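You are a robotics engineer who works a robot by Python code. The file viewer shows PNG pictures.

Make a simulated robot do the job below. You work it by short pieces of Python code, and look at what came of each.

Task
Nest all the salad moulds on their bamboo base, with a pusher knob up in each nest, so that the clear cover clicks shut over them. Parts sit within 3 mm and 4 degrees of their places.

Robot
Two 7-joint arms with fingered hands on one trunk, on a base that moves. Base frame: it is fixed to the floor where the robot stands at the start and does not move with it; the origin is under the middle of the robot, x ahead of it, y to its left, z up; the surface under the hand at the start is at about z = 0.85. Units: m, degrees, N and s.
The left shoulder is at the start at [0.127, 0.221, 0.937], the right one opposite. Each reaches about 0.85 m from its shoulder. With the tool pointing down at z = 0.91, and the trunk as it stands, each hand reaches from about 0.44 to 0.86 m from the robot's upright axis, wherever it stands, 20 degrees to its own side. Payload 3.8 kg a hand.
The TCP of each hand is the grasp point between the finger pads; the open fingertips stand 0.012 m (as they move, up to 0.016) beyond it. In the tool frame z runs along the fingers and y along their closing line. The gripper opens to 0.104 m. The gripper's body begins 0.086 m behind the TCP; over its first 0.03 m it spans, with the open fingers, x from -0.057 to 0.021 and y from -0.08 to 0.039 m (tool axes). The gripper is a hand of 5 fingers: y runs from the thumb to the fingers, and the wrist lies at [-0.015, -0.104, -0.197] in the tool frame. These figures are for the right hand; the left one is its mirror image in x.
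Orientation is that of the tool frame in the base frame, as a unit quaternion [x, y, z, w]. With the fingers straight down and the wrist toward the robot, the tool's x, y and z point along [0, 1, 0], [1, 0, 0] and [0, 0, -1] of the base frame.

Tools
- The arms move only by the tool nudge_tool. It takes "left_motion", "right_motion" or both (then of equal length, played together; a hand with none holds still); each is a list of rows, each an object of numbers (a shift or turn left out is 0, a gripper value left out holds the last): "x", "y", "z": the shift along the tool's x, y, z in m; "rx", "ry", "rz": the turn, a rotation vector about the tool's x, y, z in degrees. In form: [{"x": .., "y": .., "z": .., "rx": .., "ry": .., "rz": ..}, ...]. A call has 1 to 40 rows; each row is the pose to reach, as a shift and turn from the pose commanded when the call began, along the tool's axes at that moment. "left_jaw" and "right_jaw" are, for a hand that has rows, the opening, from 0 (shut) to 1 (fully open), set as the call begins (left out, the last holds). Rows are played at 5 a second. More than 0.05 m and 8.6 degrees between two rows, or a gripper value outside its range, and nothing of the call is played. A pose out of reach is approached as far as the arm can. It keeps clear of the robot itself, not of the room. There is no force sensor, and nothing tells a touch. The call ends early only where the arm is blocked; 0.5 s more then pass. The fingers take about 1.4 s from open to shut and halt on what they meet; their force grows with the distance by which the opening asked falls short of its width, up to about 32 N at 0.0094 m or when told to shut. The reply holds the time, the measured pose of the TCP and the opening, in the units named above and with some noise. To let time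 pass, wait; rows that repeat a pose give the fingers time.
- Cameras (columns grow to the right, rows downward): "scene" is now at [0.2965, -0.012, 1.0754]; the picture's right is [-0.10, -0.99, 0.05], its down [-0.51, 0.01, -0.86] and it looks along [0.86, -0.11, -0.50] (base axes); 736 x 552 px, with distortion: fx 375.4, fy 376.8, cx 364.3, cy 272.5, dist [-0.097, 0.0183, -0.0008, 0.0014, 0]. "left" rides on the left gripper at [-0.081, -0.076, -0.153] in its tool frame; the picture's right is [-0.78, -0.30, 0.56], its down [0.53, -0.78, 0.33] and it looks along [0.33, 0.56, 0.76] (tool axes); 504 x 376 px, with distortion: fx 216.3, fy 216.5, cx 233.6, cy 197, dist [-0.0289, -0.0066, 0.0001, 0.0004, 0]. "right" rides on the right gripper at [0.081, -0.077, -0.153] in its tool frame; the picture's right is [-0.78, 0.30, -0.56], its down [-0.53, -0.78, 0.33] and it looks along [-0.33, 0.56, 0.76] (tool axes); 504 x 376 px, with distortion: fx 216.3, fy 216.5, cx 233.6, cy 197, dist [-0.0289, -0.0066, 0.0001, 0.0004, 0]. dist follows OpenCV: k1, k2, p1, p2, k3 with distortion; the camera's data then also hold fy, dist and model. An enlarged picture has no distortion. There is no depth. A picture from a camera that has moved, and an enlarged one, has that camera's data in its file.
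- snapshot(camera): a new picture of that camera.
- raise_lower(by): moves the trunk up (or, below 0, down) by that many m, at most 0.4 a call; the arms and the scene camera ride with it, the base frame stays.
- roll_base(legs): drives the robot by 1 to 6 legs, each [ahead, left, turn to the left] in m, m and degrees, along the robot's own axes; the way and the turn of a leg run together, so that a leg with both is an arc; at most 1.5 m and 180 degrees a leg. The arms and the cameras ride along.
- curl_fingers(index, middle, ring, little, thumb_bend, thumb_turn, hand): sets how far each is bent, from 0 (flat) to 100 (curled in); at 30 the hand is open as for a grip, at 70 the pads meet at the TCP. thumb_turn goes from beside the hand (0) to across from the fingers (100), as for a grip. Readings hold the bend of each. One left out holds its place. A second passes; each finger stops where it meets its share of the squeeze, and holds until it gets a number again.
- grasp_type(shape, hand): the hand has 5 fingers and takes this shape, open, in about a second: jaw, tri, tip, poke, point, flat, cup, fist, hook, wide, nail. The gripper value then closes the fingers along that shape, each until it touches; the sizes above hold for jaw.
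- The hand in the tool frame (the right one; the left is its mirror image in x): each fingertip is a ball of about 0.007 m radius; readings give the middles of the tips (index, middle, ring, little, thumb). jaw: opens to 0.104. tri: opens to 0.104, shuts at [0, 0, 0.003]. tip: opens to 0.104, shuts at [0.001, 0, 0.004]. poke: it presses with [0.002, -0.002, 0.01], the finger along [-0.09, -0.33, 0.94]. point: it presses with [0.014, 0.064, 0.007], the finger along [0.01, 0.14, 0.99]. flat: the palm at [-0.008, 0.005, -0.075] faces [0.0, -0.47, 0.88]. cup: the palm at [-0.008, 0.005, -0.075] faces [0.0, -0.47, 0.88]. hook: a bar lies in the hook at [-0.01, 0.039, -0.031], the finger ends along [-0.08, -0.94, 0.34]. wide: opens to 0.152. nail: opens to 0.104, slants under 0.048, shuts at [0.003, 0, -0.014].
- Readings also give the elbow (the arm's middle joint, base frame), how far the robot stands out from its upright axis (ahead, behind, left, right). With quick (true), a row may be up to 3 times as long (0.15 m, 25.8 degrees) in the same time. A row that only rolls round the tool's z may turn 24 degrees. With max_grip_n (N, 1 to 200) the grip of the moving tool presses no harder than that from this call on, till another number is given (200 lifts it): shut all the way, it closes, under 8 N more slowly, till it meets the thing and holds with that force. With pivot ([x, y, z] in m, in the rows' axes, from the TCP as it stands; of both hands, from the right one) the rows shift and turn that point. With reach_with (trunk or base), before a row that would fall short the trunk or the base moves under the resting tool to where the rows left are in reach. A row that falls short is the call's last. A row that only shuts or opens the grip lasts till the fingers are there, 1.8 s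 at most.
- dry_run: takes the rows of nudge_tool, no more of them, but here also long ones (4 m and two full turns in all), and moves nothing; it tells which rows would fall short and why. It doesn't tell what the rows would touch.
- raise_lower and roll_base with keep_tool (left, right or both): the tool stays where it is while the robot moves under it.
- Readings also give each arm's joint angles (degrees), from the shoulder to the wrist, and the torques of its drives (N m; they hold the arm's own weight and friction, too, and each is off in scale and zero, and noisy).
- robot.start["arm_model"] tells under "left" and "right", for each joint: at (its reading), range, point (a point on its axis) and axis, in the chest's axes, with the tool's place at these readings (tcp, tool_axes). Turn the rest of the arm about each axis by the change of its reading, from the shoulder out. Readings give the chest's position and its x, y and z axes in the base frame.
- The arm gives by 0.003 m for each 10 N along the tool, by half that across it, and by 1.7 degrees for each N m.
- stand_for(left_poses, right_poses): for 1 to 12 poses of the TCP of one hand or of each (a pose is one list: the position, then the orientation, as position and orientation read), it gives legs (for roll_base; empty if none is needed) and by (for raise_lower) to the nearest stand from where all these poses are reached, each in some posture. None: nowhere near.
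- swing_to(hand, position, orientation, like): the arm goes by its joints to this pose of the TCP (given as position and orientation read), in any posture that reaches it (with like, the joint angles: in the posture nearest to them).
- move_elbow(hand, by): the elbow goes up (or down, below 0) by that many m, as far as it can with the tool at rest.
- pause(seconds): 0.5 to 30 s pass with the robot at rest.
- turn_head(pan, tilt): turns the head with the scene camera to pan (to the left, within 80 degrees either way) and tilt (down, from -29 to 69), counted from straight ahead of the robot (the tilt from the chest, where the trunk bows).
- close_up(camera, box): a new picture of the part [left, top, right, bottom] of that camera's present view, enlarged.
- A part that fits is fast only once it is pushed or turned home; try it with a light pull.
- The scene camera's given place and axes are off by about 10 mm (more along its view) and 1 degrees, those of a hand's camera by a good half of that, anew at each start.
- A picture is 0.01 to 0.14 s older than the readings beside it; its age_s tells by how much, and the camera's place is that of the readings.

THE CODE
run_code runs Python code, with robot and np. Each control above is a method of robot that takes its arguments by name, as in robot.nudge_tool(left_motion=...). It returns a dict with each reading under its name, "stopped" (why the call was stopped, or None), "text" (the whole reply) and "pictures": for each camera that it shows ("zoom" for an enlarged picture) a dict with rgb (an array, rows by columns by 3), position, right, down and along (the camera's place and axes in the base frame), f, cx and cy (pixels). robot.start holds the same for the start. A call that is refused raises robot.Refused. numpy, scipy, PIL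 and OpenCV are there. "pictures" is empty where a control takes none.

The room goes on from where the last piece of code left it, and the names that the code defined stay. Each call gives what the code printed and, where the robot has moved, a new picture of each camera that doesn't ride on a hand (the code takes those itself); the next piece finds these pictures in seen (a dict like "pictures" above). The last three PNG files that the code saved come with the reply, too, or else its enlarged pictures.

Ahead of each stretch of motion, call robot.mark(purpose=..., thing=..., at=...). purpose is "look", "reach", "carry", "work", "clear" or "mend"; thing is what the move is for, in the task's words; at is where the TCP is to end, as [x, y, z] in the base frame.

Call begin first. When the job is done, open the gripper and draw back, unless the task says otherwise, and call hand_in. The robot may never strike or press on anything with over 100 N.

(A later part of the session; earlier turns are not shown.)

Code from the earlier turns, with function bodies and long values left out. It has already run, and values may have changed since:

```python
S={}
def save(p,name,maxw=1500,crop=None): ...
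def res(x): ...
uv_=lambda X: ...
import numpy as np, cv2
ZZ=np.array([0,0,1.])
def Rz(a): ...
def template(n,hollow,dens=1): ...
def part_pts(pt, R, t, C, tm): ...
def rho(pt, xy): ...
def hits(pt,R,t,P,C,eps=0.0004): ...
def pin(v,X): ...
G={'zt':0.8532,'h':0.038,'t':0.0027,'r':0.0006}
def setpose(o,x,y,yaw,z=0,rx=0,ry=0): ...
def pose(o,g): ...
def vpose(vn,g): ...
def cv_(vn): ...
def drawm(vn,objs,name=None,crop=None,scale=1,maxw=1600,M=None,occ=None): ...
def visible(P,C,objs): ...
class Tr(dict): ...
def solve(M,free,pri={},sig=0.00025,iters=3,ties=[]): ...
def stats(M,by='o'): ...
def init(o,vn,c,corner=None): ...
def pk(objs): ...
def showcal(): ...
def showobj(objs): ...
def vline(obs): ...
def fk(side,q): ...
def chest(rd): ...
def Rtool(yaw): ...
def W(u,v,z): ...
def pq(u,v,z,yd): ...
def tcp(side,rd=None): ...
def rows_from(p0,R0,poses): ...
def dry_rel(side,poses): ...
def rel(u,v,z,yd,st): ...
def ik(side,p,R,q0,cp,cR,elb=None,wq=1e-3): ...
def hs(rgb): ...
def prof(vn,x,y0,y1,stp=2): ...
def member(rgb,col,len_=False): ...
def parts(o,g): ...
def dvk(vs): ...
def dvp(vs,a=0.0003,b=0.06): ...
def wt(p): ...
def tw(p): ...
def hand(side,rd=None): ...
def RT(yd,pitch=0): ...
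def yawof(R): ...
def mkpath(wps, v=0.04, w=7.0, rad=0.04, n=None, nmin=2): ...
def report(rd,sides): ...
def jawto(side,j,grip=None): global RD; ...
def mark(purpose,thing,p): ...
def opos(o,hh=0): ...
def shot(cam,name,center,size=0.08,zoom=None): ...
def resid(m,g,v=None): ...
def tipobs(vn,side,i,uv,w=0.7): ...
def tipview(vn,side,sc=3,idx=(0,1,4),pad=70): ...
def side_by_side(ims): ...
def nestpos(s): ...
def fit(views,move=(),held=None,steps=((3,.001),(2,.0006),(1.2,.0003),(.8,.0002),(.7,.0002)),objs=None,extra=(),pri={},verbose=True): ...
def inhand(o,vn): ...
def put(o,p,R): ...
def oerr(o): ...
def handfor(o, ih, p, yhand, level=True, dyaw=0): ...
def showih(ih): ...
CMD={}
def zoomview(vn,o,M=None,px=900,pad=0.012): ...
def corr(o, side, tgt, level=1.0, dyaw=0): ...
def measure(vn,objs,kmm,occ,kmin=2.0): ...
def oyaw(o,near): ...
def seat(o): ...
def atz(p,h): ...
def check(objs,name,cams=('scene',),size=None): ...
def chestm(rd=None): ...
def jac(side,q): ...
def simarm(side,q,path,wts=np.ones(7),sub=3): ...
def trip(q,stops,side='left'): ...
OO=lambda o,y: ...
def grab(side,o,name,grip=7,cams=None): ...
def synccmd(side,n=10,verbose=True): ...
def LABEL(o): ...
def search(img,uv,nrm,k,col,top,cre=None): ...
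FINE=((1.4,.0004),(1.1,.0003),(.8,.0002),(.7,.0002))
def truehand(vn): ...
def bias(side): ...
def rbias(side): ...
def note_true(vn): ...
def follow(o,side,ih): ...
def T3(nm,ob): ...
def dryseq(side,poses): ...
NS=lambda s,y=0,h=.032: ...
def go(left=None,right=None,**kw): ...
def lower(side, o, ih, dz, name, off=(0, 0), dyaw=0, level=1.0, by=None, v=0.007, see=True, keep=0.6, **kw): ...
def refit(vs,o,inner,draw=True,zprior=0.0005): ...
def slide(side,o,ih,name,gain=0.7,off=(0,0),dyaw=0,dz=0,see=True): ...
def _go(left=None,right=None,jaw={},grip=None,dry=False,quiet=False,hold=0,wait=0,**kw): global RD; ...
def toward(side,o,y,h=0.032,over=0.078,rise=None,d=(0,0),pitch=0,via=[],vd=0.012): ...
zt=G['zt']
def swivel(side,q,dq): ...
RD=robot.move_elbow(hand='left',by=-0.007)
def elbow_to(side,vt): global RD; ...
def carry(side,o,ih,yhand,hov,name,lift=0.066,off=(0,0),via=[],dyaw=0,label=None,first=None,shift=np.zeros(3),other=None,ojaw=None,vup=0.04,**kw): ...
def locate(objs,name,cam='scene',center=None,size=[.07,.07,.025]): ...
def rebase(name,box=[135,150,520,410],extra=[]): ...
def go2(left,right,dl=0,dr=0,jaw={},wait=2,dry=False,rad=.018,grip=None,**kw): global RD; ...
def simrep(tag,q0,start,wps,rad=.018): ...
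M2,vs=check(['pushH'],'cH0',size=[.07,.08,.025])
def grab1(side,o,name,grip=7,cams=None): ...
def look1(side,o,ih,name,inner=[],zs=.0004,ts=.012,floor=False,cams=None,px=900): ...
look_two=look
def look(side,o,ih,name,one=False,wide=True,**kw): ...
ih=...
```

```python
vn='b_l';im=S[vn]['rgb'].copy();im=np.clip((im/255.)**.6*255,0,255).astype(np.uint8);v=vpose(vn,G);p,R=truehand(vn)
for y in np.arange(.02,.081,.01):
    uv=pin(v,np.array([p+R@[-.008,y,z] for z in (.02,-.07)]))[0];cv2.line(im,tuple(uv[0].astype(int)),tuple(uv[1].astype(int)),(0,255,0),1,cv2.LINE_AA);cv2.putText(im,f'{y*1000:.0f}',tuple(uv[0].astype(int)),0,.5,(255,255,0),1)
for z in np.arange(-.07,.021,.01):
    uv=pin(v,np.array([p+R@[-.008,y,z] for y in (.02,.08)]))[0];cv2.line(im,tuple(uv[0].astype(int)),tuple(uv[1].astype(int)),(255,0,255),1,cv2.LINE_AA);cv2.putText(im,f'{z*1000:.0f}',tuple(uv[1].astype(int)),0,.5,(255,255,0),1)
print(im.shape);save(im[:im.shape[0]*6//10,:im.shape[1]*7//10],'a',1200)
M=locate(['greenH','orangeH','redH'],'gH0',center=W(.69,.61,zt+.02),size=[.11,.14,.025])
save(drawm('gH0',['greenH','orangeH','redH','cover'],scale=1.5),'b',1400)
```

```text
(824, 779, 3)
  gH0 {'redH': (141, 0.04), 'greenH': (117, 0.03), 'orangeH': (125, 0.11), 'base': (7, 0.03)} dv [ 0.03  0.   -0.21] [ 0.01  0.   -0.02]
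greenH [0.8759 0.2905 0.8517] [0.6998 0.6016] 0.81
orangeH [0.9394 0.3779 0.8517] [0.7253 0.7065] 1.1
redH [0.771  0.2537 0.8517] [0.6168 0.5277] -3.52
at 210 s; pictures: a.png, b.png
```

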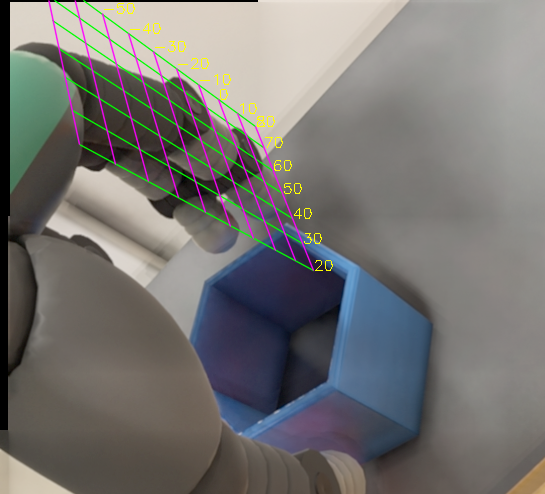

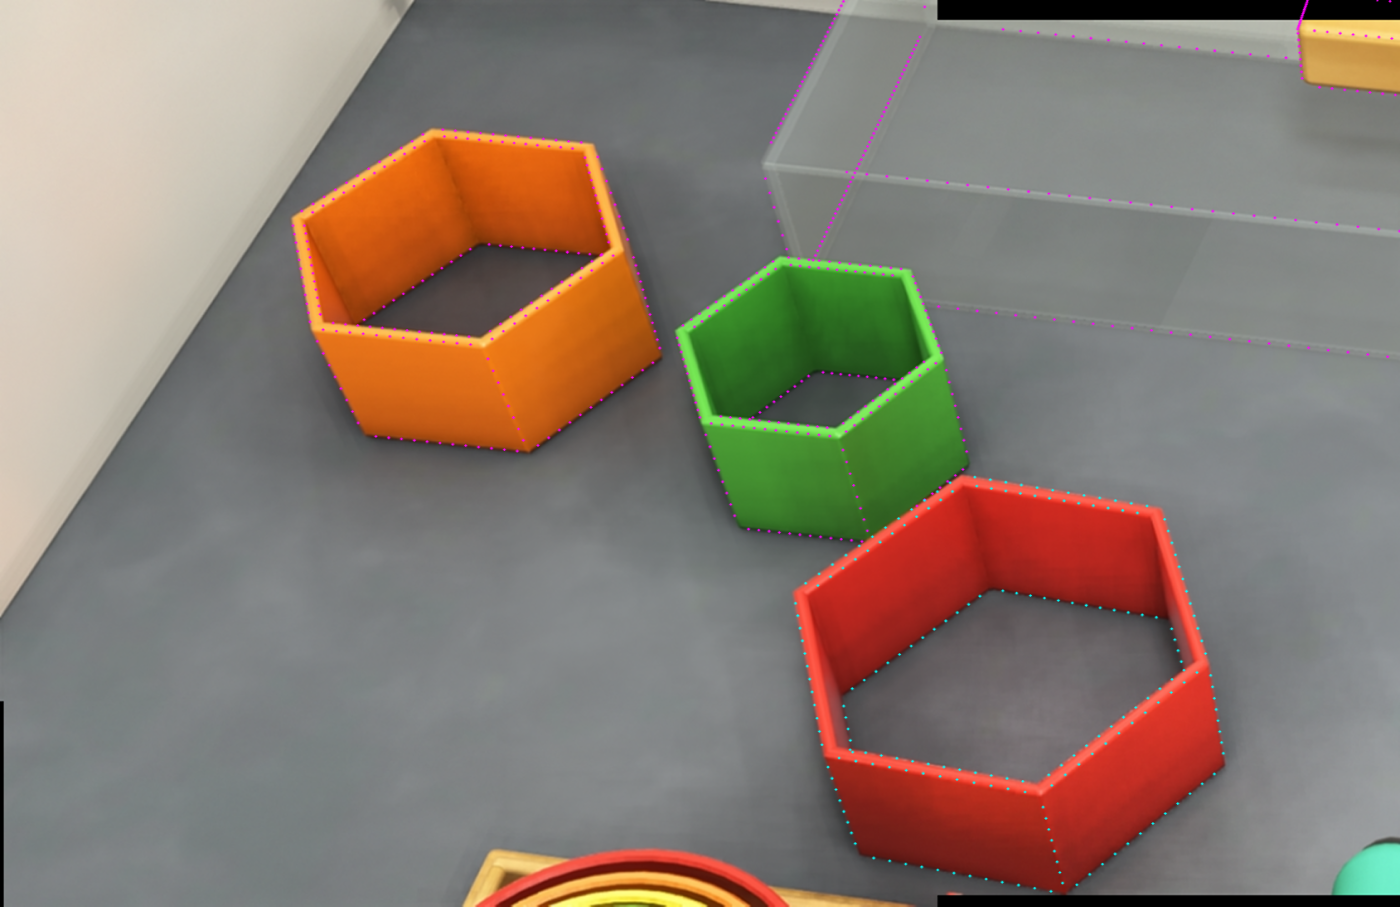

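```python
wps=toward('left','greenH',oyaw('greenH',0),h=.031,over=.08,rise=.09,pitch=7,d=(-.0015,0),vd=.010)
q1=simrep('go',RD['left_joint angles'],CMD['left'],wps)
mark('reach',LABEL('greenH'),wps[-1][0])
go(left=wps,jaw={'left':.68},wait=2,rad=[.018,.012])
shot('left','g_l',opos('greenH',.02),[.08,.08,.03]);M=fit(['g_l'],move=['greenH'],steps=((3,.001),(2,.0006))+FINE);showobj(['greenH']);showih(inhand('greenH','g_l'));print(RD['left_fingertips'])
M2,vs=check(['blueH'],'cH1',size=[.07,.08,.025])
save(side_by_side([zoomview('g_l','greenH',M,700,pad=.04),zoomview('cH1s','blueH',M2,700,pad=.03)]),'a',1500)
```

```text
go rows 18 [ 16.9  26.9 -11.4  96.4  17.8 -62.2  16.7] [0.253 0.682 1.009] max [0.261 0.687 1.015] maxJ4 133.1 J6 -88.6
Traceback (most recent call last):
  File "code114", line 4, in <module>
    go(left=wps,jaw={'left':.68},wait=2,rad=[.018,.012])
    ~~^^^^^^^^^^^^^^^^^^^^^^^^^^^^^^^^^^^^^^^^^^^^^^^^^^
  File "code43", line 8, in go
    if near.any() and E[near,1].max()>max(.685,e0+.004): raise RuntimeError(f'left elbow would go to {E[near,1].max():.3f}')
                                                         ^^^^^^^^^^^^^^^^^^^^^^^^^^^^^^^^^^^^^^^^^^^^^^^^^^^^^^^^^^^^^^^^^^^
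RuntimeError: left elbow would go to 0.687
at 210 s; pictures: none, as the robot has not moved
```

```python
print(RD['left_elbow'],uv_(np.array(RD['left_elbow'])),RD['left_joint angles'])
for pit in (7,3):
  for via in ([],[(W(.66,.42,zt+.088),RT(0,pit))],[(W(.68,.40,zt+.088),RT(20,pit))],[(W(.6,.48,zt+.088),RT(25,pit))],[(W(.6,.48,zt+.088),RT(-20,pit))],[(W(.53,.55,zt+.088),RT(0,pit))]):
    wps=toward('left','greenH',oyaw('greenH',0),h=.031,over=.08,rise=.09,pitch=pit,d=(-.0015,0),vd=.010,via=via)
    q1=simrep(f'{pit} {np.round(uv_(via[0][0]),2) if via else None}',RD['left_joint angles'],CMD['left'],wps,rad=[.018]+[.1]*len(via)+[.012])
```

```text
[0.3776, 0.5109, 0.97] [0.1551 0.6161 0.97  ] [-1.6, 15.6, -45.0, 129.2, -25.0, -82.6, 44.4]
7 None rows 18 [ 16.9  26.9 -11.4  96.4  17.8 -62.2  16.7] [0.253 0.682 1.009] max [0.262 0.687 1.016] maxJ4 133.1 J6 -88.6
7 [0.66 0.42 0.94] rows 19 [ 16.5  25.   -9.7  96.4  16.9 -62.7  14.8] [0.252 0.674 1.005] max [0.263 0.678 1.011] maxJ4 132.4 J6 -88.9
7 [0.68 0.4  0.94] rows 20 [ 16.2  23.3  -8.3  96.4  16.1 -63.1  13.2] [0.252 0.667 1.002] max [0.263 0.671 1.008] maxJ4 132.3 J6 -90.2
7 [0.6  0.48 0.94] rows 18 [ 16.4  24.2  -9.   96.4  16.5 -62.9  14.1] [0.252 0.67  1.003] max [0.262 0.675 1.01 ] maxJ4 132.8 J6 -93.0
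7 [0.6  0.48 0.94] rows 18 [ 17.1  27.9 -12.3  96.4  18.2 -61.9  17.7] [0.254 0.686 1.011] max [0.229 0.696 1.009] maxJ4 133.5 J6 -88.6
7 [0.53 0.55 0.94] rows 19 [ 17.4  28.9 -13.3  96.4  18.7 -61.6  18.7] [0.254 0.69  1.014] max [0.185 0.712 1.009] maxJ4 139.3 J6 -88.8
3 None rows 18 [ 19.7  25.4 -11.   94.   18.8 -67.   14.5] [0.266 0.675 1.011] max [0.276 0.679 1.018] maxJ4 133.0 J6 -88.8
3 [0.66 0.42 0.94] rows 19 [ 19.2  22.7  -8.6  94.   17.3 -67.7  12.1] [0.265 0.663 1.006] max [0.276 0.667 1.012] maxJ4 132.4 J6 -89.3
3 [0.68 0.4  0.94] rows 20 [ 19.   20.8  -6.8  94.   16.1 -68.3  10.2] [0.265 0.655 1.002] max [0.276 0.659 1.009] maxJ4 132.3 J6 -91.7
3 [0.6  0.48 0.94] rows 18 [ 19.1  21.6  -7.6  94.   16.6 -68.1  11. ] [0.265 0.658 1.003] max [0.275 0.663 1.01 ] maxJ4 132.8 J6 -95.7
3 [0.6  0.48 0.94] rows 18 [ 19.9  26.1 -11.6  94.   19.2 -66.8  15.2] [0.266 0.677 1.012] max [0.253 0.685 1.011] maxJ4 133.4 J6 -88.6
3 [0.53 0.55 0.94] rows 19 [ 20.   26.6 -12.1  94.   19.5 -66.6  15.7] [0.267 0.68  1.014] max [0.198 0.7   1.004] maxJ4 138.4 J6 -89.2
at 210 s; pictures: none, as the robot has not moved
```

```python
via=[(W(.605,.475,zt+.088),RT(24,6))]
wps=toward('left','greenH',oyaw('greenH',0),h=.031,over=.08,rise=.09,pitch=6,d=(-.0015,0),vd=.010,via=via)
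q1=simrep('go',RD['left_joint angles'],CMD['left'],wps,rad=[.018,.1,.012])
mark('reach',LABEL('greenH'),wps[-1][0])
go(left=wps,jaw={'left':.68},wait=2,rad=[.018,.1,.012])
shot('left','g_l',opos('greenH',.02),[.08,.08,.03]);M=fit(['g_l'],move=['greenH'],steps=((3,.001),(2,.0006))+FINE);showobj(['greenH']);showih(inhand('greenH','g_l'));print(RD['left_fingertips'])
M2,vs=check(['blueH'],'cH1',size=[.07,.08,.025])
save(side_by_side([zoomview('g_l','greenH',M,700,pad=.04),zoomview('cH1s','blueH',M2,700,pad=.03)]),'a',1500)
```

```text
go rows 18 [ 17.   23.5  -8.6  95.8  16.6 -64.2  13.2] [0.255 0.667 1.003] max [0.265 0.672 1.009] maxJ4 132.8 J6 -93.2
t 215.1 stopped: None
left uv [0.698  0.6011 0.8834] h 31.7 yaw 0.80 tilt [6.   0.15] w 0.0731 elbow [0.255 0.675 1.008] q [17.5, 25.3, -10.3, 95.8, 17.4, -63.8, 14.9]
  rows 18 meas-cmd mm [-0.12 -0.61 -0.51] deg [ 0.1  -0.04  0.01] tq [11.01, 3.97, 4.01, 6.71, -0.24, 1.03, 0.06]
  g_l {'greenH': (87, 0.04)} dv [ 1.01 -0.2  -0.34] [-0.01 -0.02 -0.09]
greenH [0.8758 0.2905 0.8517] [0.6997 0.6014] 0.66
  in hand mm [ 1.09 -1.57 32.66] tilt [-0.   5.9]
[[-0.0078, 0.042, 0.0041], [0.0097, 0.0421, 0.005], [0.0249, -0.0068, -0.0566], [0.036, -0.0074, -0.0615], [-0.001, -0.0441, 0.0024]]
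  cH1s {'blueH': (112, 0.06), 'base': (408, 0.04)} dv [-0.01  0.09  0.06] [ 0.03  0.   -0.01]
blueH: du -0.96 dv 0.44 dz 0.00 yaw -0.66 tilt 0.00 0.00
at 215 s; pictures: scene, a.png
```

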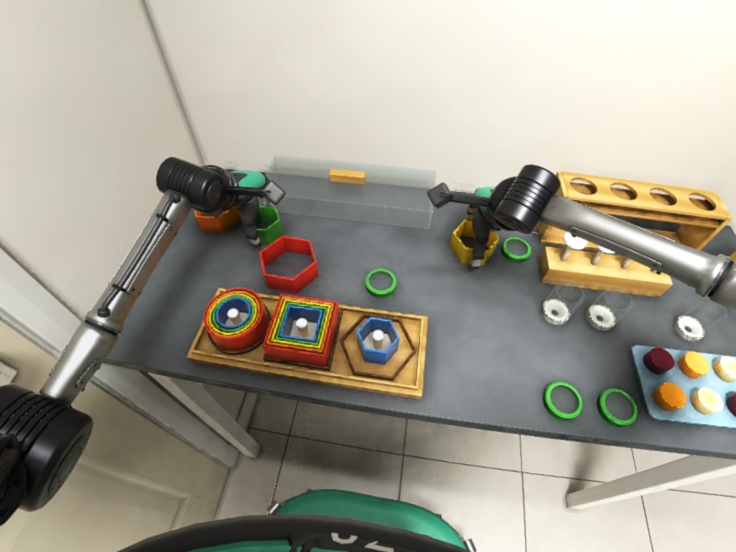

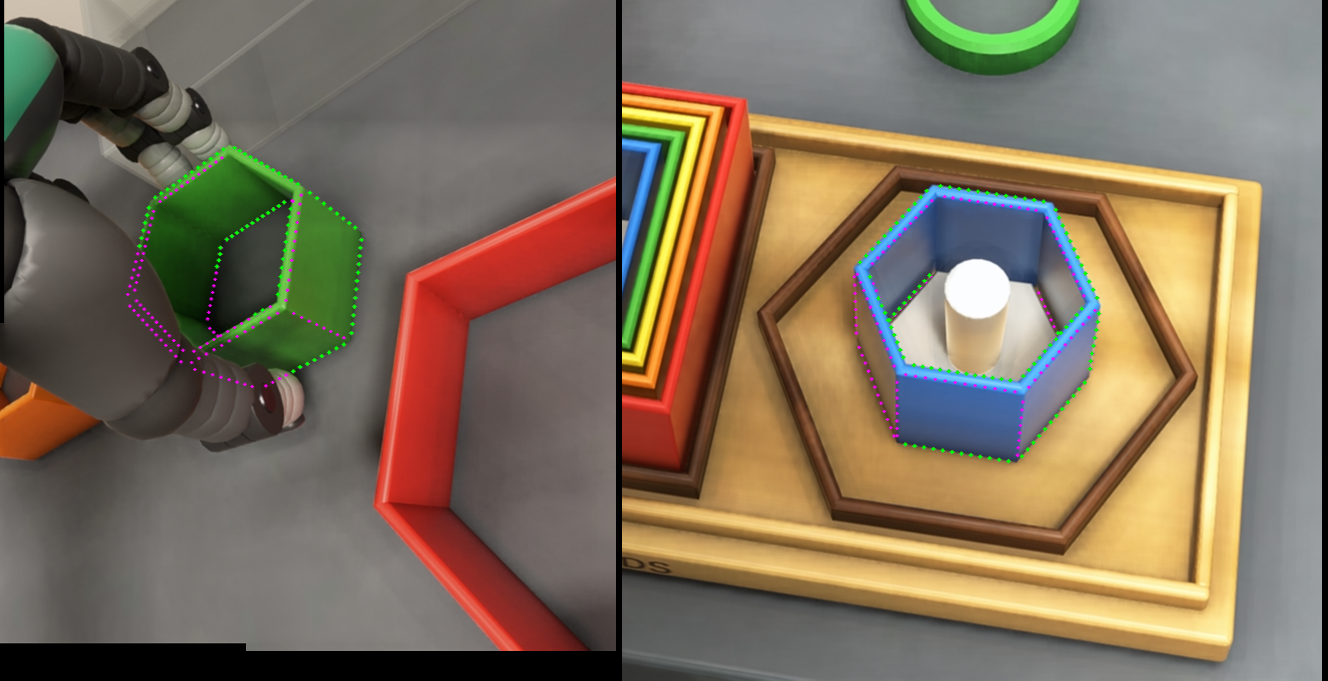

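```python
ih=grab1('left','greenH','g0',cams=('left','scene'))
```

```text
t 216.4 stopped: None
left uv [0.6984 0.6014 0.8836] h 31.9 yaw 0.54 tilt [6.   0.14] w 0.0606 elbow [0.254 0.676 1.008] q [17.6, 25.4, -10.3, 95.7, 17.7, -63.8, 14.7]
  tips [[-0.0087, 0.0346, 0.0045], [0.0085, 0.0344, 0.0038], [0.0003, -0.0417, 0.0028]] [49.0, 49.0, 95.0, 96.0, 45.0, 99.0]
  g0l {'greenH': (85, 0.06)} dv [ 0.54 -0.29  0.31] [ 0.03  0.02 -0.04]
  g0s {'greenH': (69, 0.05)} dv [0.05 0.02 0.02] [ 0. -0. -0.]
  sd {'x': 0.24, 'y': 0.17, 'z': 0.24, 'rx': 0.24, 'ry': 0.16, 'yaw': 0.31}
  in hand mm [ 0.67 -6.37 32.15] tilt [-0.06  5.47]
greenH [0.8716 0.292  0.8519] [0.6952 0.6013] 1.34
greenH: du 205.92 dv 243.73 dz -16.18 yaw 1.41 tilt -0.33 -0.13
  true-cmd [ 0.19 -1.16  0.63] [ 0.09  0.15 -0.29] bias [ 0.01 -0.36 -1.01]
at 216 s; pictures: scene, a.png
```

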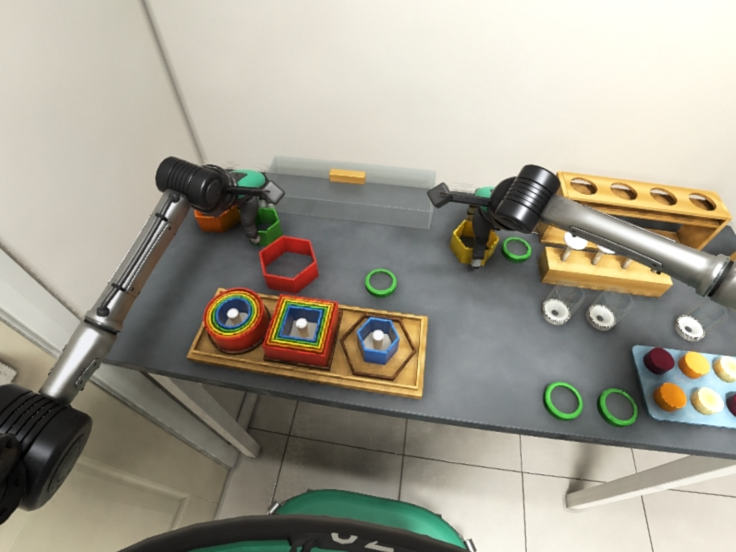

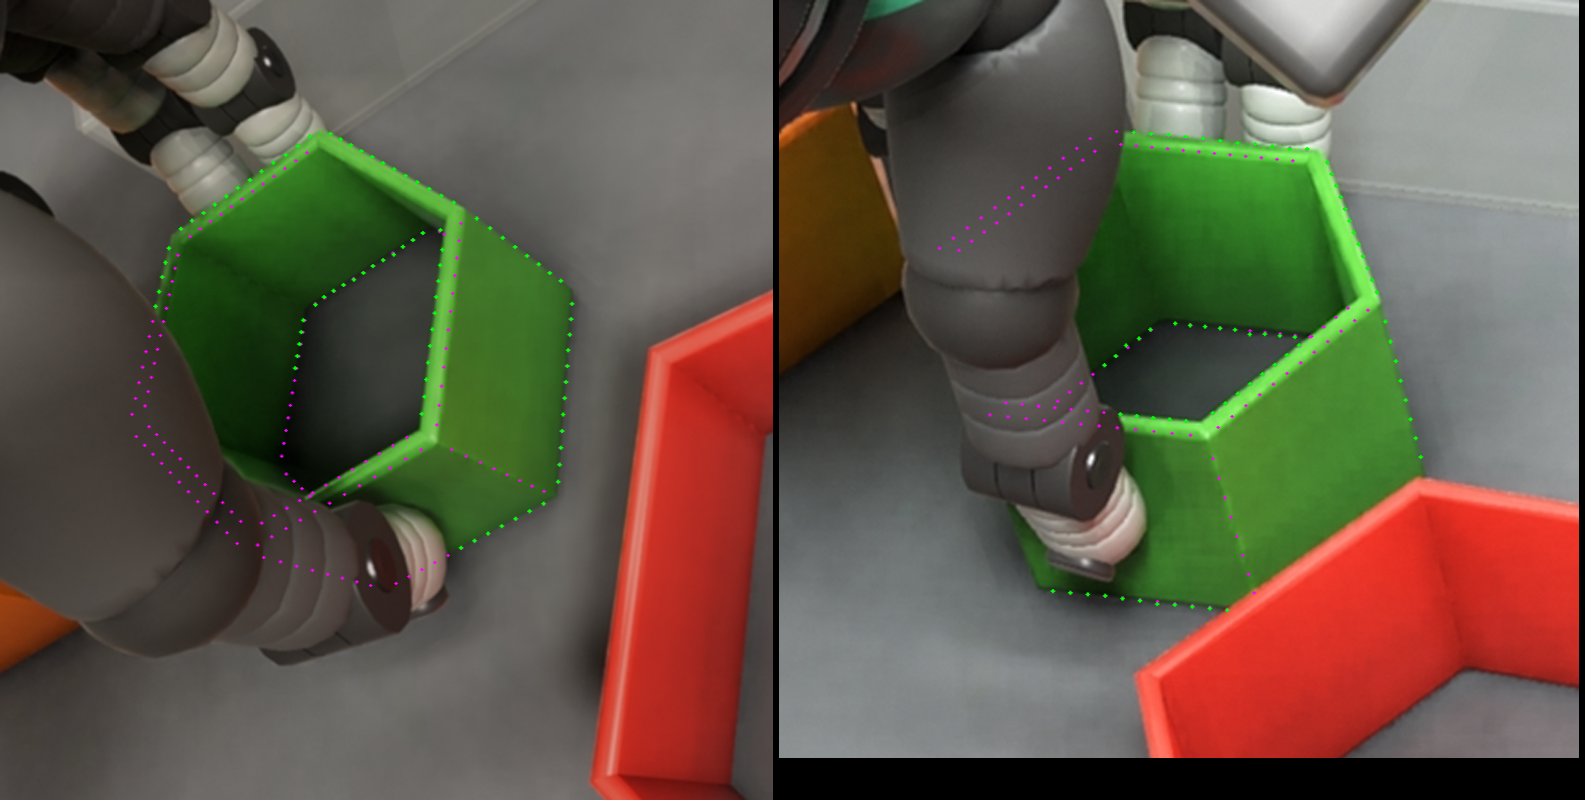

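```python
ih=carry('left','greenH',ih,RT(0,6),.047,'g1',lift=.07,off=(-.0005,.0002),dyaw=-.3,vup=.025,one=True,inner=[])
```

```text
t 220.1 stopped: None
left uv [0.4922 0.358  0.9471] h 95.4 yaw -1.21 tilt [ 5.69 -0.01] w 0.056 elbow [0.194 0.599 0.969] q [5.5, 13.0, -44.3, 132.7, -18.8, -94.7, 40.7]
  rows 16 meas-cmd mm [ 0.11  0.66 -1.61] deg [ 0.24 -0.22 -0.03] tq [5.85, -2.33, 1.67, 6.61, -0.52, 0.76, 0.04]
pred greenH: du -0.50 dv 0.20 dz 47.00 yaw -0.30 tilt 0.00 0.00
by hand greenH: du -0.41 dv 0.62 dz 46.95 yaw -0.29 tilt -0.22 -0.11
  g1l {'greenH': (99, 0.06), 'base': (289, 0.05)} dv [0.91 0.57 0.54] [-0.    0.15 -0.03]
  sd {'x': 0.26, 'y': 0.16, 'z': 0.29, 'rx': 0.24, 'ry': 0.19, 'yaw': 0.38}
  in hand mm [ 0.4  -5.26 31.85] tilt [0.01 4.83]
  true-cmd [ 0.14  0.14 -1.58] [ 0.13 -0.23 -0.09] bias [ 0.03 -0.27 -1.01]
SEEN greenH: du 0.82 dv 0.44 dz 46.83 yaw -0.09 tilt -0.87 0.03
at 220 s; pictures: scene, a.png
```

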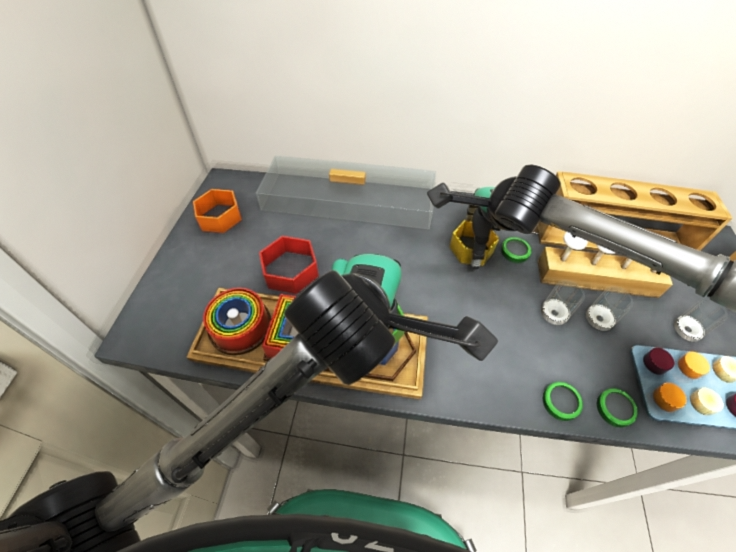

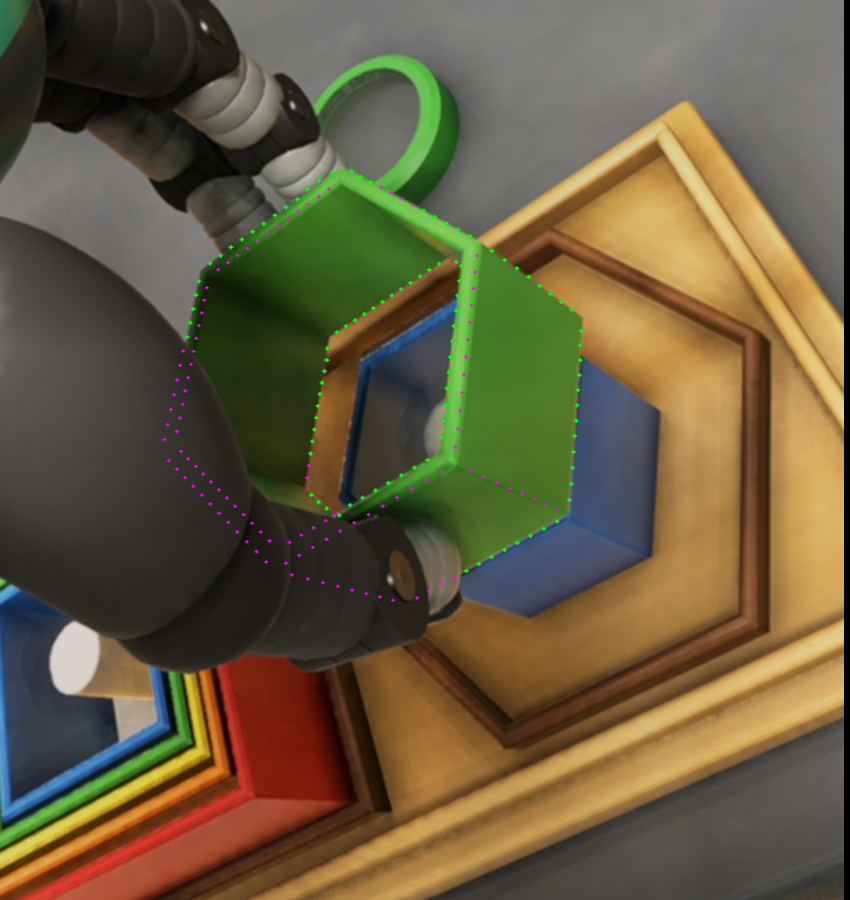

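```python
mark('carry',LABEL('greenH'),CMD['left'][0]-ZZ*.047)
ih=lower('left','greenH',ih,.0001,'g2',off=(-.0006,.0002),dyaw=-.3,by=.043,keep=.7,level=.8,v=.008,one=True,floor=True,zs=.0008,ts=.008,inner=['blueH'])
```

```text
t 222.2 stopped: None
left uv [0.4895 0.3591 0.9005] h 48.8 yaw -1.17 tilt [ 4.63 -0.12] w 0.056 elbow [0.174 0.615 0.969] q [1.7, 15.3, -44.3, 128.1, -19.3, -87.1, 43.8]
  rows 9 meas-cmd mm [-1.61  1.85 -1.28] deg [0.1  0.14 0.2 ] tq [4.96, -1.7, 1.5, 6.19, -0.52, 0.73, 0.08]
pred greenH: du -0.76 dv -0.10 dz 0.50 yaw -0.25 tilt 0.01 0.03
by hand greenH: du -1.58 dv 0.32 dz 0.71 yaw -0.00 tilt 0.10 0.16
  g2l {'greenH': (75, 0.02), 'blueH': (54, 0.06), 'base': (279, 0.06)} dv [-0.58 -0.18  0.78] [-0.02  0.05 -0.03]
  sd {'x': 0.34, 'y': 0.19, 'z': 0.38, 'rx': 0.29, 'ry': 0.23, 'yaw': 0.41}
  in hand mm [ 0.66 -4.99 32.17] tilt [-0.13  4.72]
  true-cmd [-0.54  0.32 -1.33] [-0.08  0.09  0.19] bias [-0.   -0.14 -0.98]
SEEN greenH: du -1.11 dv 0.63 dz -0.11 yaw -0.13 tilt 0.03 0.07
blueH: du -1.02 dv 0.54 dz 0.00 yaw -0.39 tilt 0.00 0.00
at 222 s; pictures: scene, a.png
```

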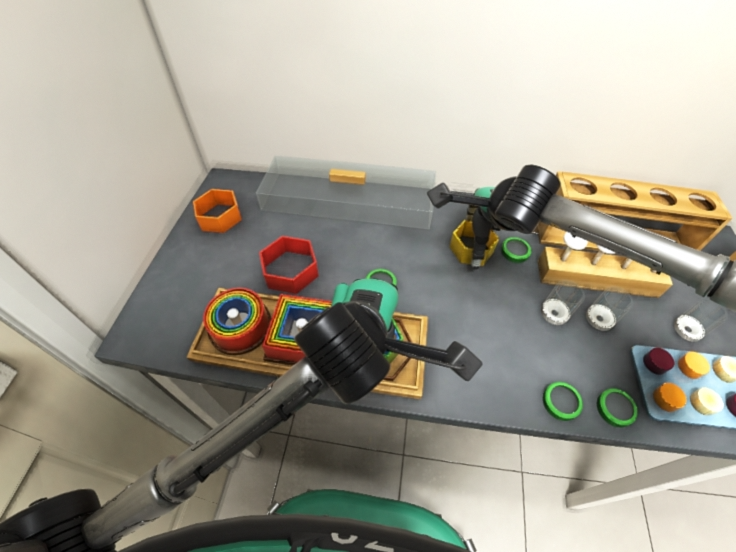

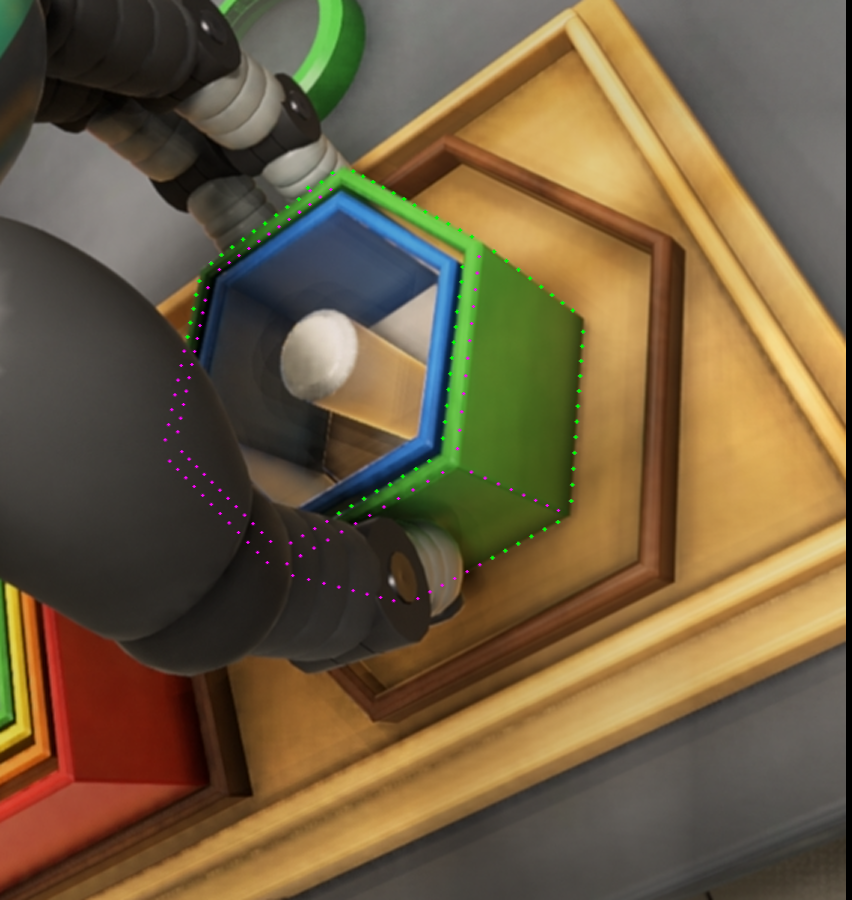

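```python
seat('greenH')
mark('reach',LABEL('yellowH'),CMD['right'][0])
ih=grab1('right','yellowH','y0',cams=('right','scene'))
yo=oyaw('orangeH',0)
for y,pit,via in ((yo,3,[]),(yo,3,[(W(.62,.52,zt+.088),RT(28,3))]),(yo+60,3,[])):
    wps=toward('left','orangeH',y,h=.032,over=.08,rise=.09,pitch=pit,via=via)
    q1=simrep(f'{y:.0f}',RD['left_joint angles'],CMD['left'],wps,rad=[.018]+[.1]*len(via)+[.018])
    pg=wps[-1];w2=[(atz(pg[0],.102),pg[1]),(nestpos('H')+ZZ*.108,RT(0,pit)),(nestpos('H')+ZZ*.032,RT(0,pit))]
    simrep('     back',q1,pg[:2],w2,rad=[.018,.009])
```

```text
t 223.5 stopped: None
right uv [0.7145 0.215  0.8827] h 31.0 yaw 0.33 tilt [ 3.02 -0.22] w 0.0658 elbow [ 0.378 -0.032  1.148] q [66.6, 34.9, -84.6, 86.3, -147.3, 57.5, -114.7]
  tips [[0.0096, 0.0396, 0.0038], [-0.0081, 0.0407, 0.0038], [0.0001, -0.0422, 0.003]] [45.0, 44.0, 95.0, 96.0, 45.0, 99.0]
  y0r {'yellowH': (62, 0.05)} dv [-0.4   0.12  0.43] [-0.01 -0.05  0.01]
  y0s {'yellowH': (111, 0.05)} dv [ 0.02 -0.06 -0.18] [ 0.03  0.03 -0.01]
  sd {'x': 0.65, 'y': 0.52, 'z': 0.28, 'rx': 0.17, 'ry': 0.19, 'yaw': 0.28}
  in hand mm [-0.89 -2.88 33.26] tilt [-0.09  2.81]
yellowH [ 0.7419 -0.0731  0.8519] [0.714  0.2143] 1.14
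yellowH: du 224.67 dv -143.20 dz -16.22 yaw 1.20 tilt -0.19 0.11
  true-cmd [-1.58  1.4   1.16] [-0.22  0.06  0.1 ] bias [-0.26  0.79 -0.28]
1 rows 20 [ 25.3  31.8  -5.7  79.7  31.2 -61.1   1.6] [0.284 0.706 1.038] max [0.284 0.713 1.043] maxJ4 132.3 J6 -93.3
     back rows 17 [  6.4  17.9 -47.4 127.5 -15.8 -90.8  48.7] [0.198 0.625 0.974] max [0.291 0.716 1.05 ] maxJ4 134.3 J6 -103.3
1 rows 20 [ 25.1  29.3  -2.8  79.7  29.3 -62.2  -0.6] [0.285 0.696 1.032] max [0.29  0.702 1.039] maxJ4 131.7 J6 -95.6
     back rows 17 [  4.   15.7 -45.5 127.5 -17.6 -90.   46. ] [0.187 0.614 0.971] max [0.293 0.705 1.043] maxJ4 134.3 J6 -102.7
61 rows 20 [ 33.8  14.2  -6.4  72.9 -19.5 -84.2  61.6] [0.331 0.622 1.03 ] max [0.337 0.624 1.035] maxJ4 132.0 J6 -95.3
     back rows 18 [  3.2  14.9 -44.9 127.5 -18.2 -89.7  45. ] [0.183 0.611 0.97 ] max [0.342 0.625 1.039] maxJ4 134.0 J6 -103.4
at 224 s; pictures: scene, a.png
```

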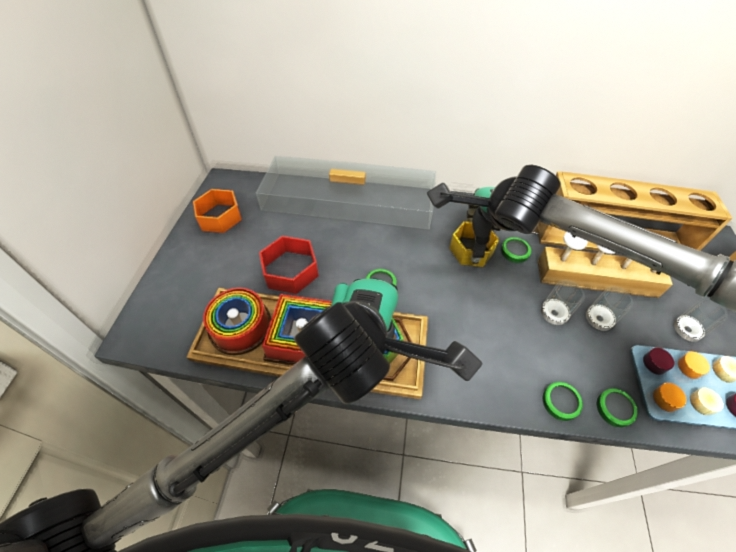

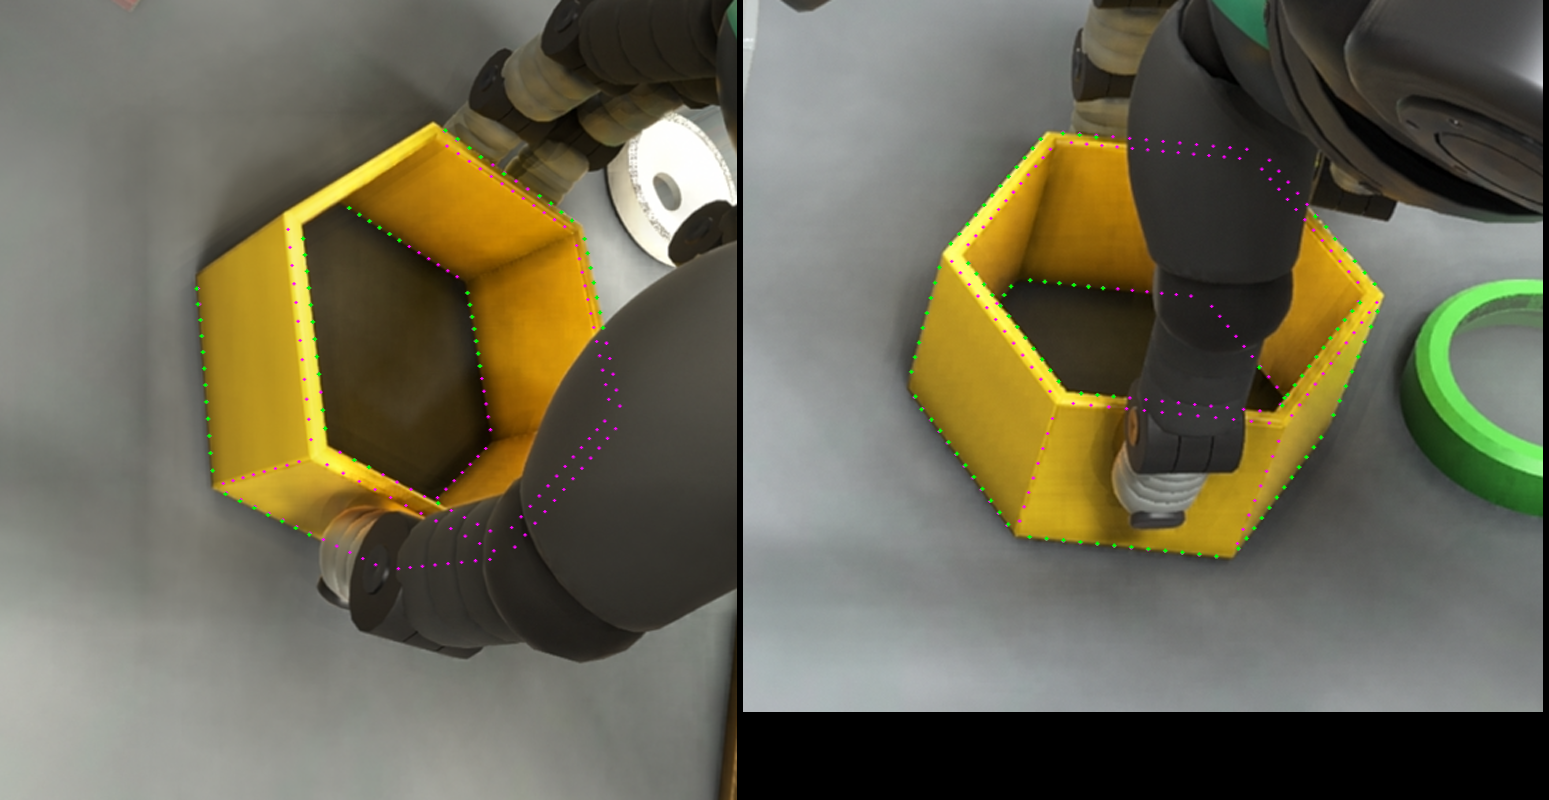

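```python
o='yellowH';side='right'
tgt=nestpos('H')+W(-.0006,.0003,0);pf,Rf=handfor(o,ih,tgt,RT(0,3));pf=pf-bias(side);Rf=rbias(side).T@Rf;p0,R0=CMD[side]
wr=[(p0+ZZ*.06,R0,.025),(pf+ZZ*.061,Rf),(pf+ZZ*.047,Rf,.006)]
wl=toward('left','orangeH',yo+60,h=.033,over=.08,rise=.09,pitch=3,d=(.001,0))
_=go2(wl,wr,dr=6,dry=True,rad=[.018,.012])
q=simarm('right',RD['right_joint angles'],mkpath([CMD['right']]+wr+[(pf,Rf)]));print(np.round(q[-1][0],1),np.round(q[-1][1],3),np.round(np.array([a[0] for a in q]).min(0),1),np.round(np.array([a[0] for a in q]).max(0),1))
print(robot.start['arm_model']['right']['range'])
```

```text
rows 21 min hand distance [0.14 0.13 0.13 0.12 0.13 0.15 0.16 0.14 0.13 0.12 0.13 0.17 0.2  0.23 0.26 0.29 0.3  0.3  0.3  0.3  0.3 ]
['every row is in reach']
[  61.8   24.4  -94.7  120.1 -162.5   94.2  -84.2] [0.386 0.016 1.113] [  61.8   24.3  -94.7   86.9 -162.5   58.  -115.9] [  70.6   38.1  -82.5  125.1 -143.5  100.3  -84.2]
[[-66.0, 170.0], [-23.0, 147.0], [-147.0, 147.0], [2.0, 144.0], [-164.0, 164.0], [-115.0, 115.0], [-172.0, 172.0]]
at 224 s; pictures: scene
```

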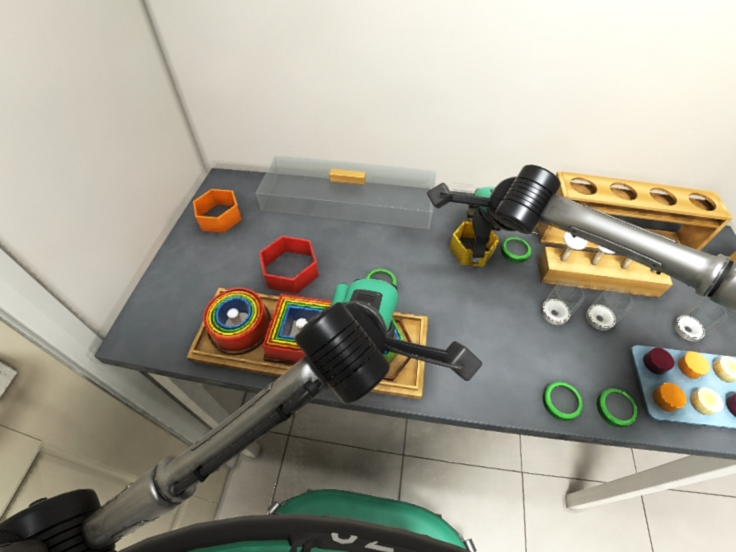

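```python
mark('carry',LABEL('yellowH'),pf)
go2(wl,wr,dr=7,jaw={'left':.89},rad=[.018,.012])
ih=look1('right','yellowH',ih,'y1',inner=['greenH'])
```

```text
rows 22 min hand distance [0.14 0.13 0.13 0.12 0.13 0.14 0.17 0.15 0.14 0.13 0.13 0.15 0.19 0.22 0.24 0.27 0.29 0.3  0.3  0.3  0.3  0.3 ]
t 229.8 stopped: None
left uv [0.7254 0.7066 0.8864] h 34.7 yaw 61.11 tilt [1.53 2.67] w 0.0942 elbow [0.333 0.621 1.03 ] q [33.9, 14.2, -6.4, 72.7, -19.6, -84.1, 61.4]
right uv [0.4898 0.3589 0.9501] h 98.4 yaw -0.91 tilt [ 2.76 -0.22] w 0.0639 elbow [0.418 0.023 1.182] q [77.7, 23.2, -100.1, 124.3, -149.0, 94.6, -76.6]
pred yellowH: du -0.60 dv 0.30 dz 47.00 yaw -0.00 tilt 0.00 0.00
by hand yellowH: du -0.92 dv 0.37 dz 47.89 yaw 0.08 tilt 0.05 -0.08
  y1r {'yellowH': (87, 0.1), 'greenH': (58, 0.13), 'base': (244, 0.05)} dv [-0.76  0.35 -0.37] [-0.05 -0.02 -0.06]
  sd {'x': 0.19, 'y': 0.28, 'z': 0.32, 'rx': 0.2, 'ry': 0.24, 'yaw': 0.46}
  in hand mm [-0.52 -2.67 32.97] tilt [-0.94  3.07]
  true-cmd [-0.56  0.91  0.55] [-0.01  0.12  0.01] bias [-0.53  0.93  0.14]
SEEN yellowH: du -0.72 dv 0.79 dz 48.13 yaw 0.05 tilt 0.30 -0.88
greenH: du -1.36 dv 0.68 dz 0.00 yaw -0.38 tilt 0.00 0.00
at 230 s; pictures: scene, a.png
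```

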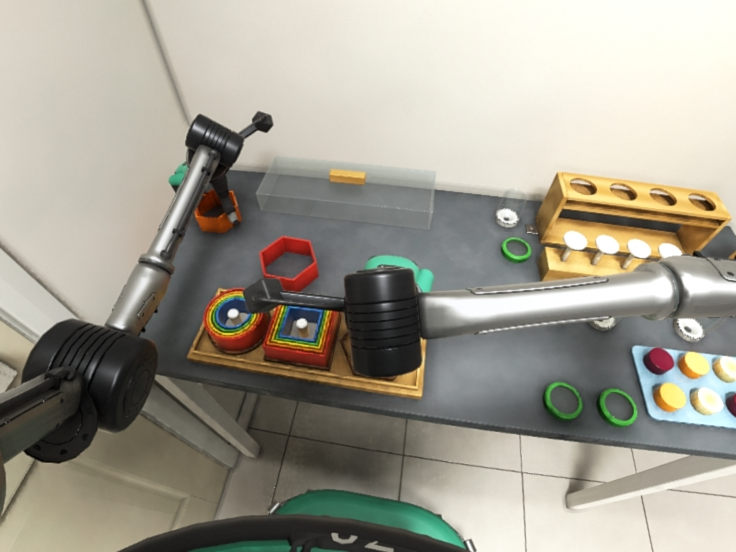

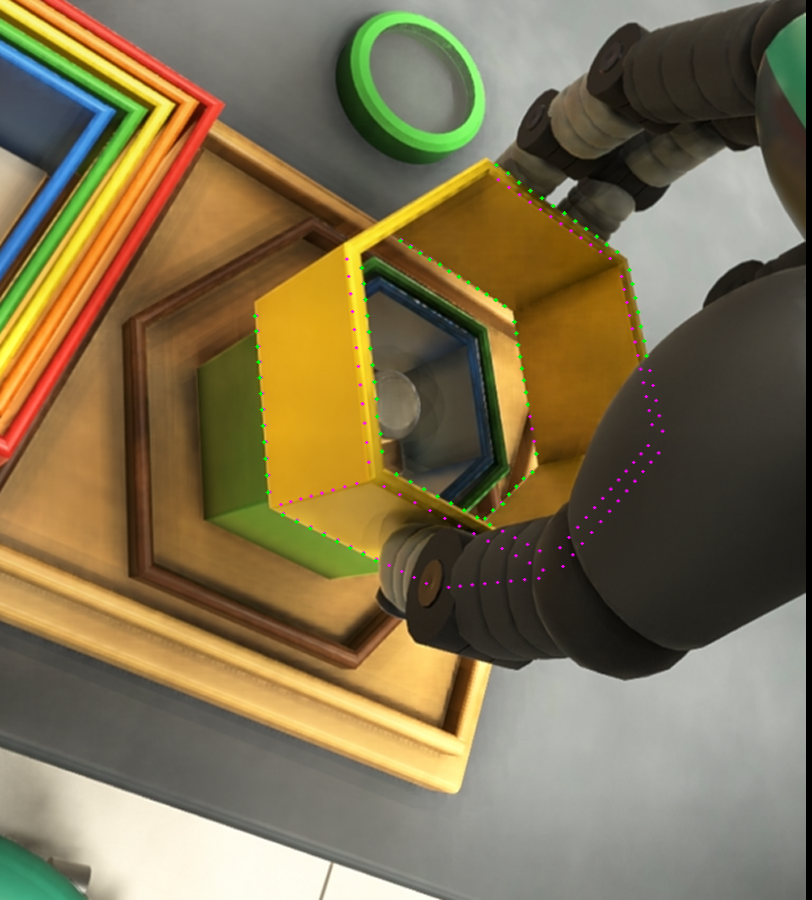

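```python
mark('carry',LABEL('yellowH'),CMD['right'][0]-ZZ*.048)
ih=lower('right','yellowH',ih,.0001,'y2',off=(-.0007,.0004),dyaw=-.2,by=.043,keep=.7,level=.7,v=.008,one=True,floor=True,zs=.0008,ts=.008,inner=['greenH'])
```

```text
t 232.1 stopped: None
right uv [0.4909 0.358  0.9015] h 49.8 yaw -1.00 tilt [ 2.85 -0.7 ] w 0.0639 elbow [0.421 0.029 1.176] q [78.0, 21.0, -108.0, 119.9, -152.3, 89.4, -71.9]
  rows 9 meas-cmd mm [0.73 0.16 0.68] deg [0.03 0.23 0.18] tq [11.62, -0.27, 7.58, 1.33, -0.84, 0.06, 0.02]
pred yellowH: du -0.66 dv 0.40 dz -0.17 yaw -0.26 tilt 0.05 -0.25
by hand yellowH: du 0.27 dv 0.34 dz -0.24 yaw 0.04 tilt 0.18 -0.38
  y2r {'yellowH': (44, 0.03), 'greenH': (37, 0.04), 'base': (229, 0.12)} dv [-0.78 -0.22  0.14] [ 0.02 -0.07 -0.08]
  sd {'x': 0.29, 'y': 0.45, 'z': 0.45, 'rx': 0.3, 'ry': 0.31, 'yaw': 0.52}
  in hand mm [-0.52 -2.96 32.34] tilt [-0.58  3.06]
  true-cmd [ 0.6   0.86 -0.34] [0.08 0.24 0.26] bias [-0.31  0.91  0.21]
SEEN yellowH: du 0.07 dv 0.40 dz -0.04 yaw -0.08 tilt 0.21 0.01
greenH: du -1.06 dv 0.66 dz 0.00 yaw -0.27 tilt 0.00 0.00
at 232 s; pictures: scene, a.png
```

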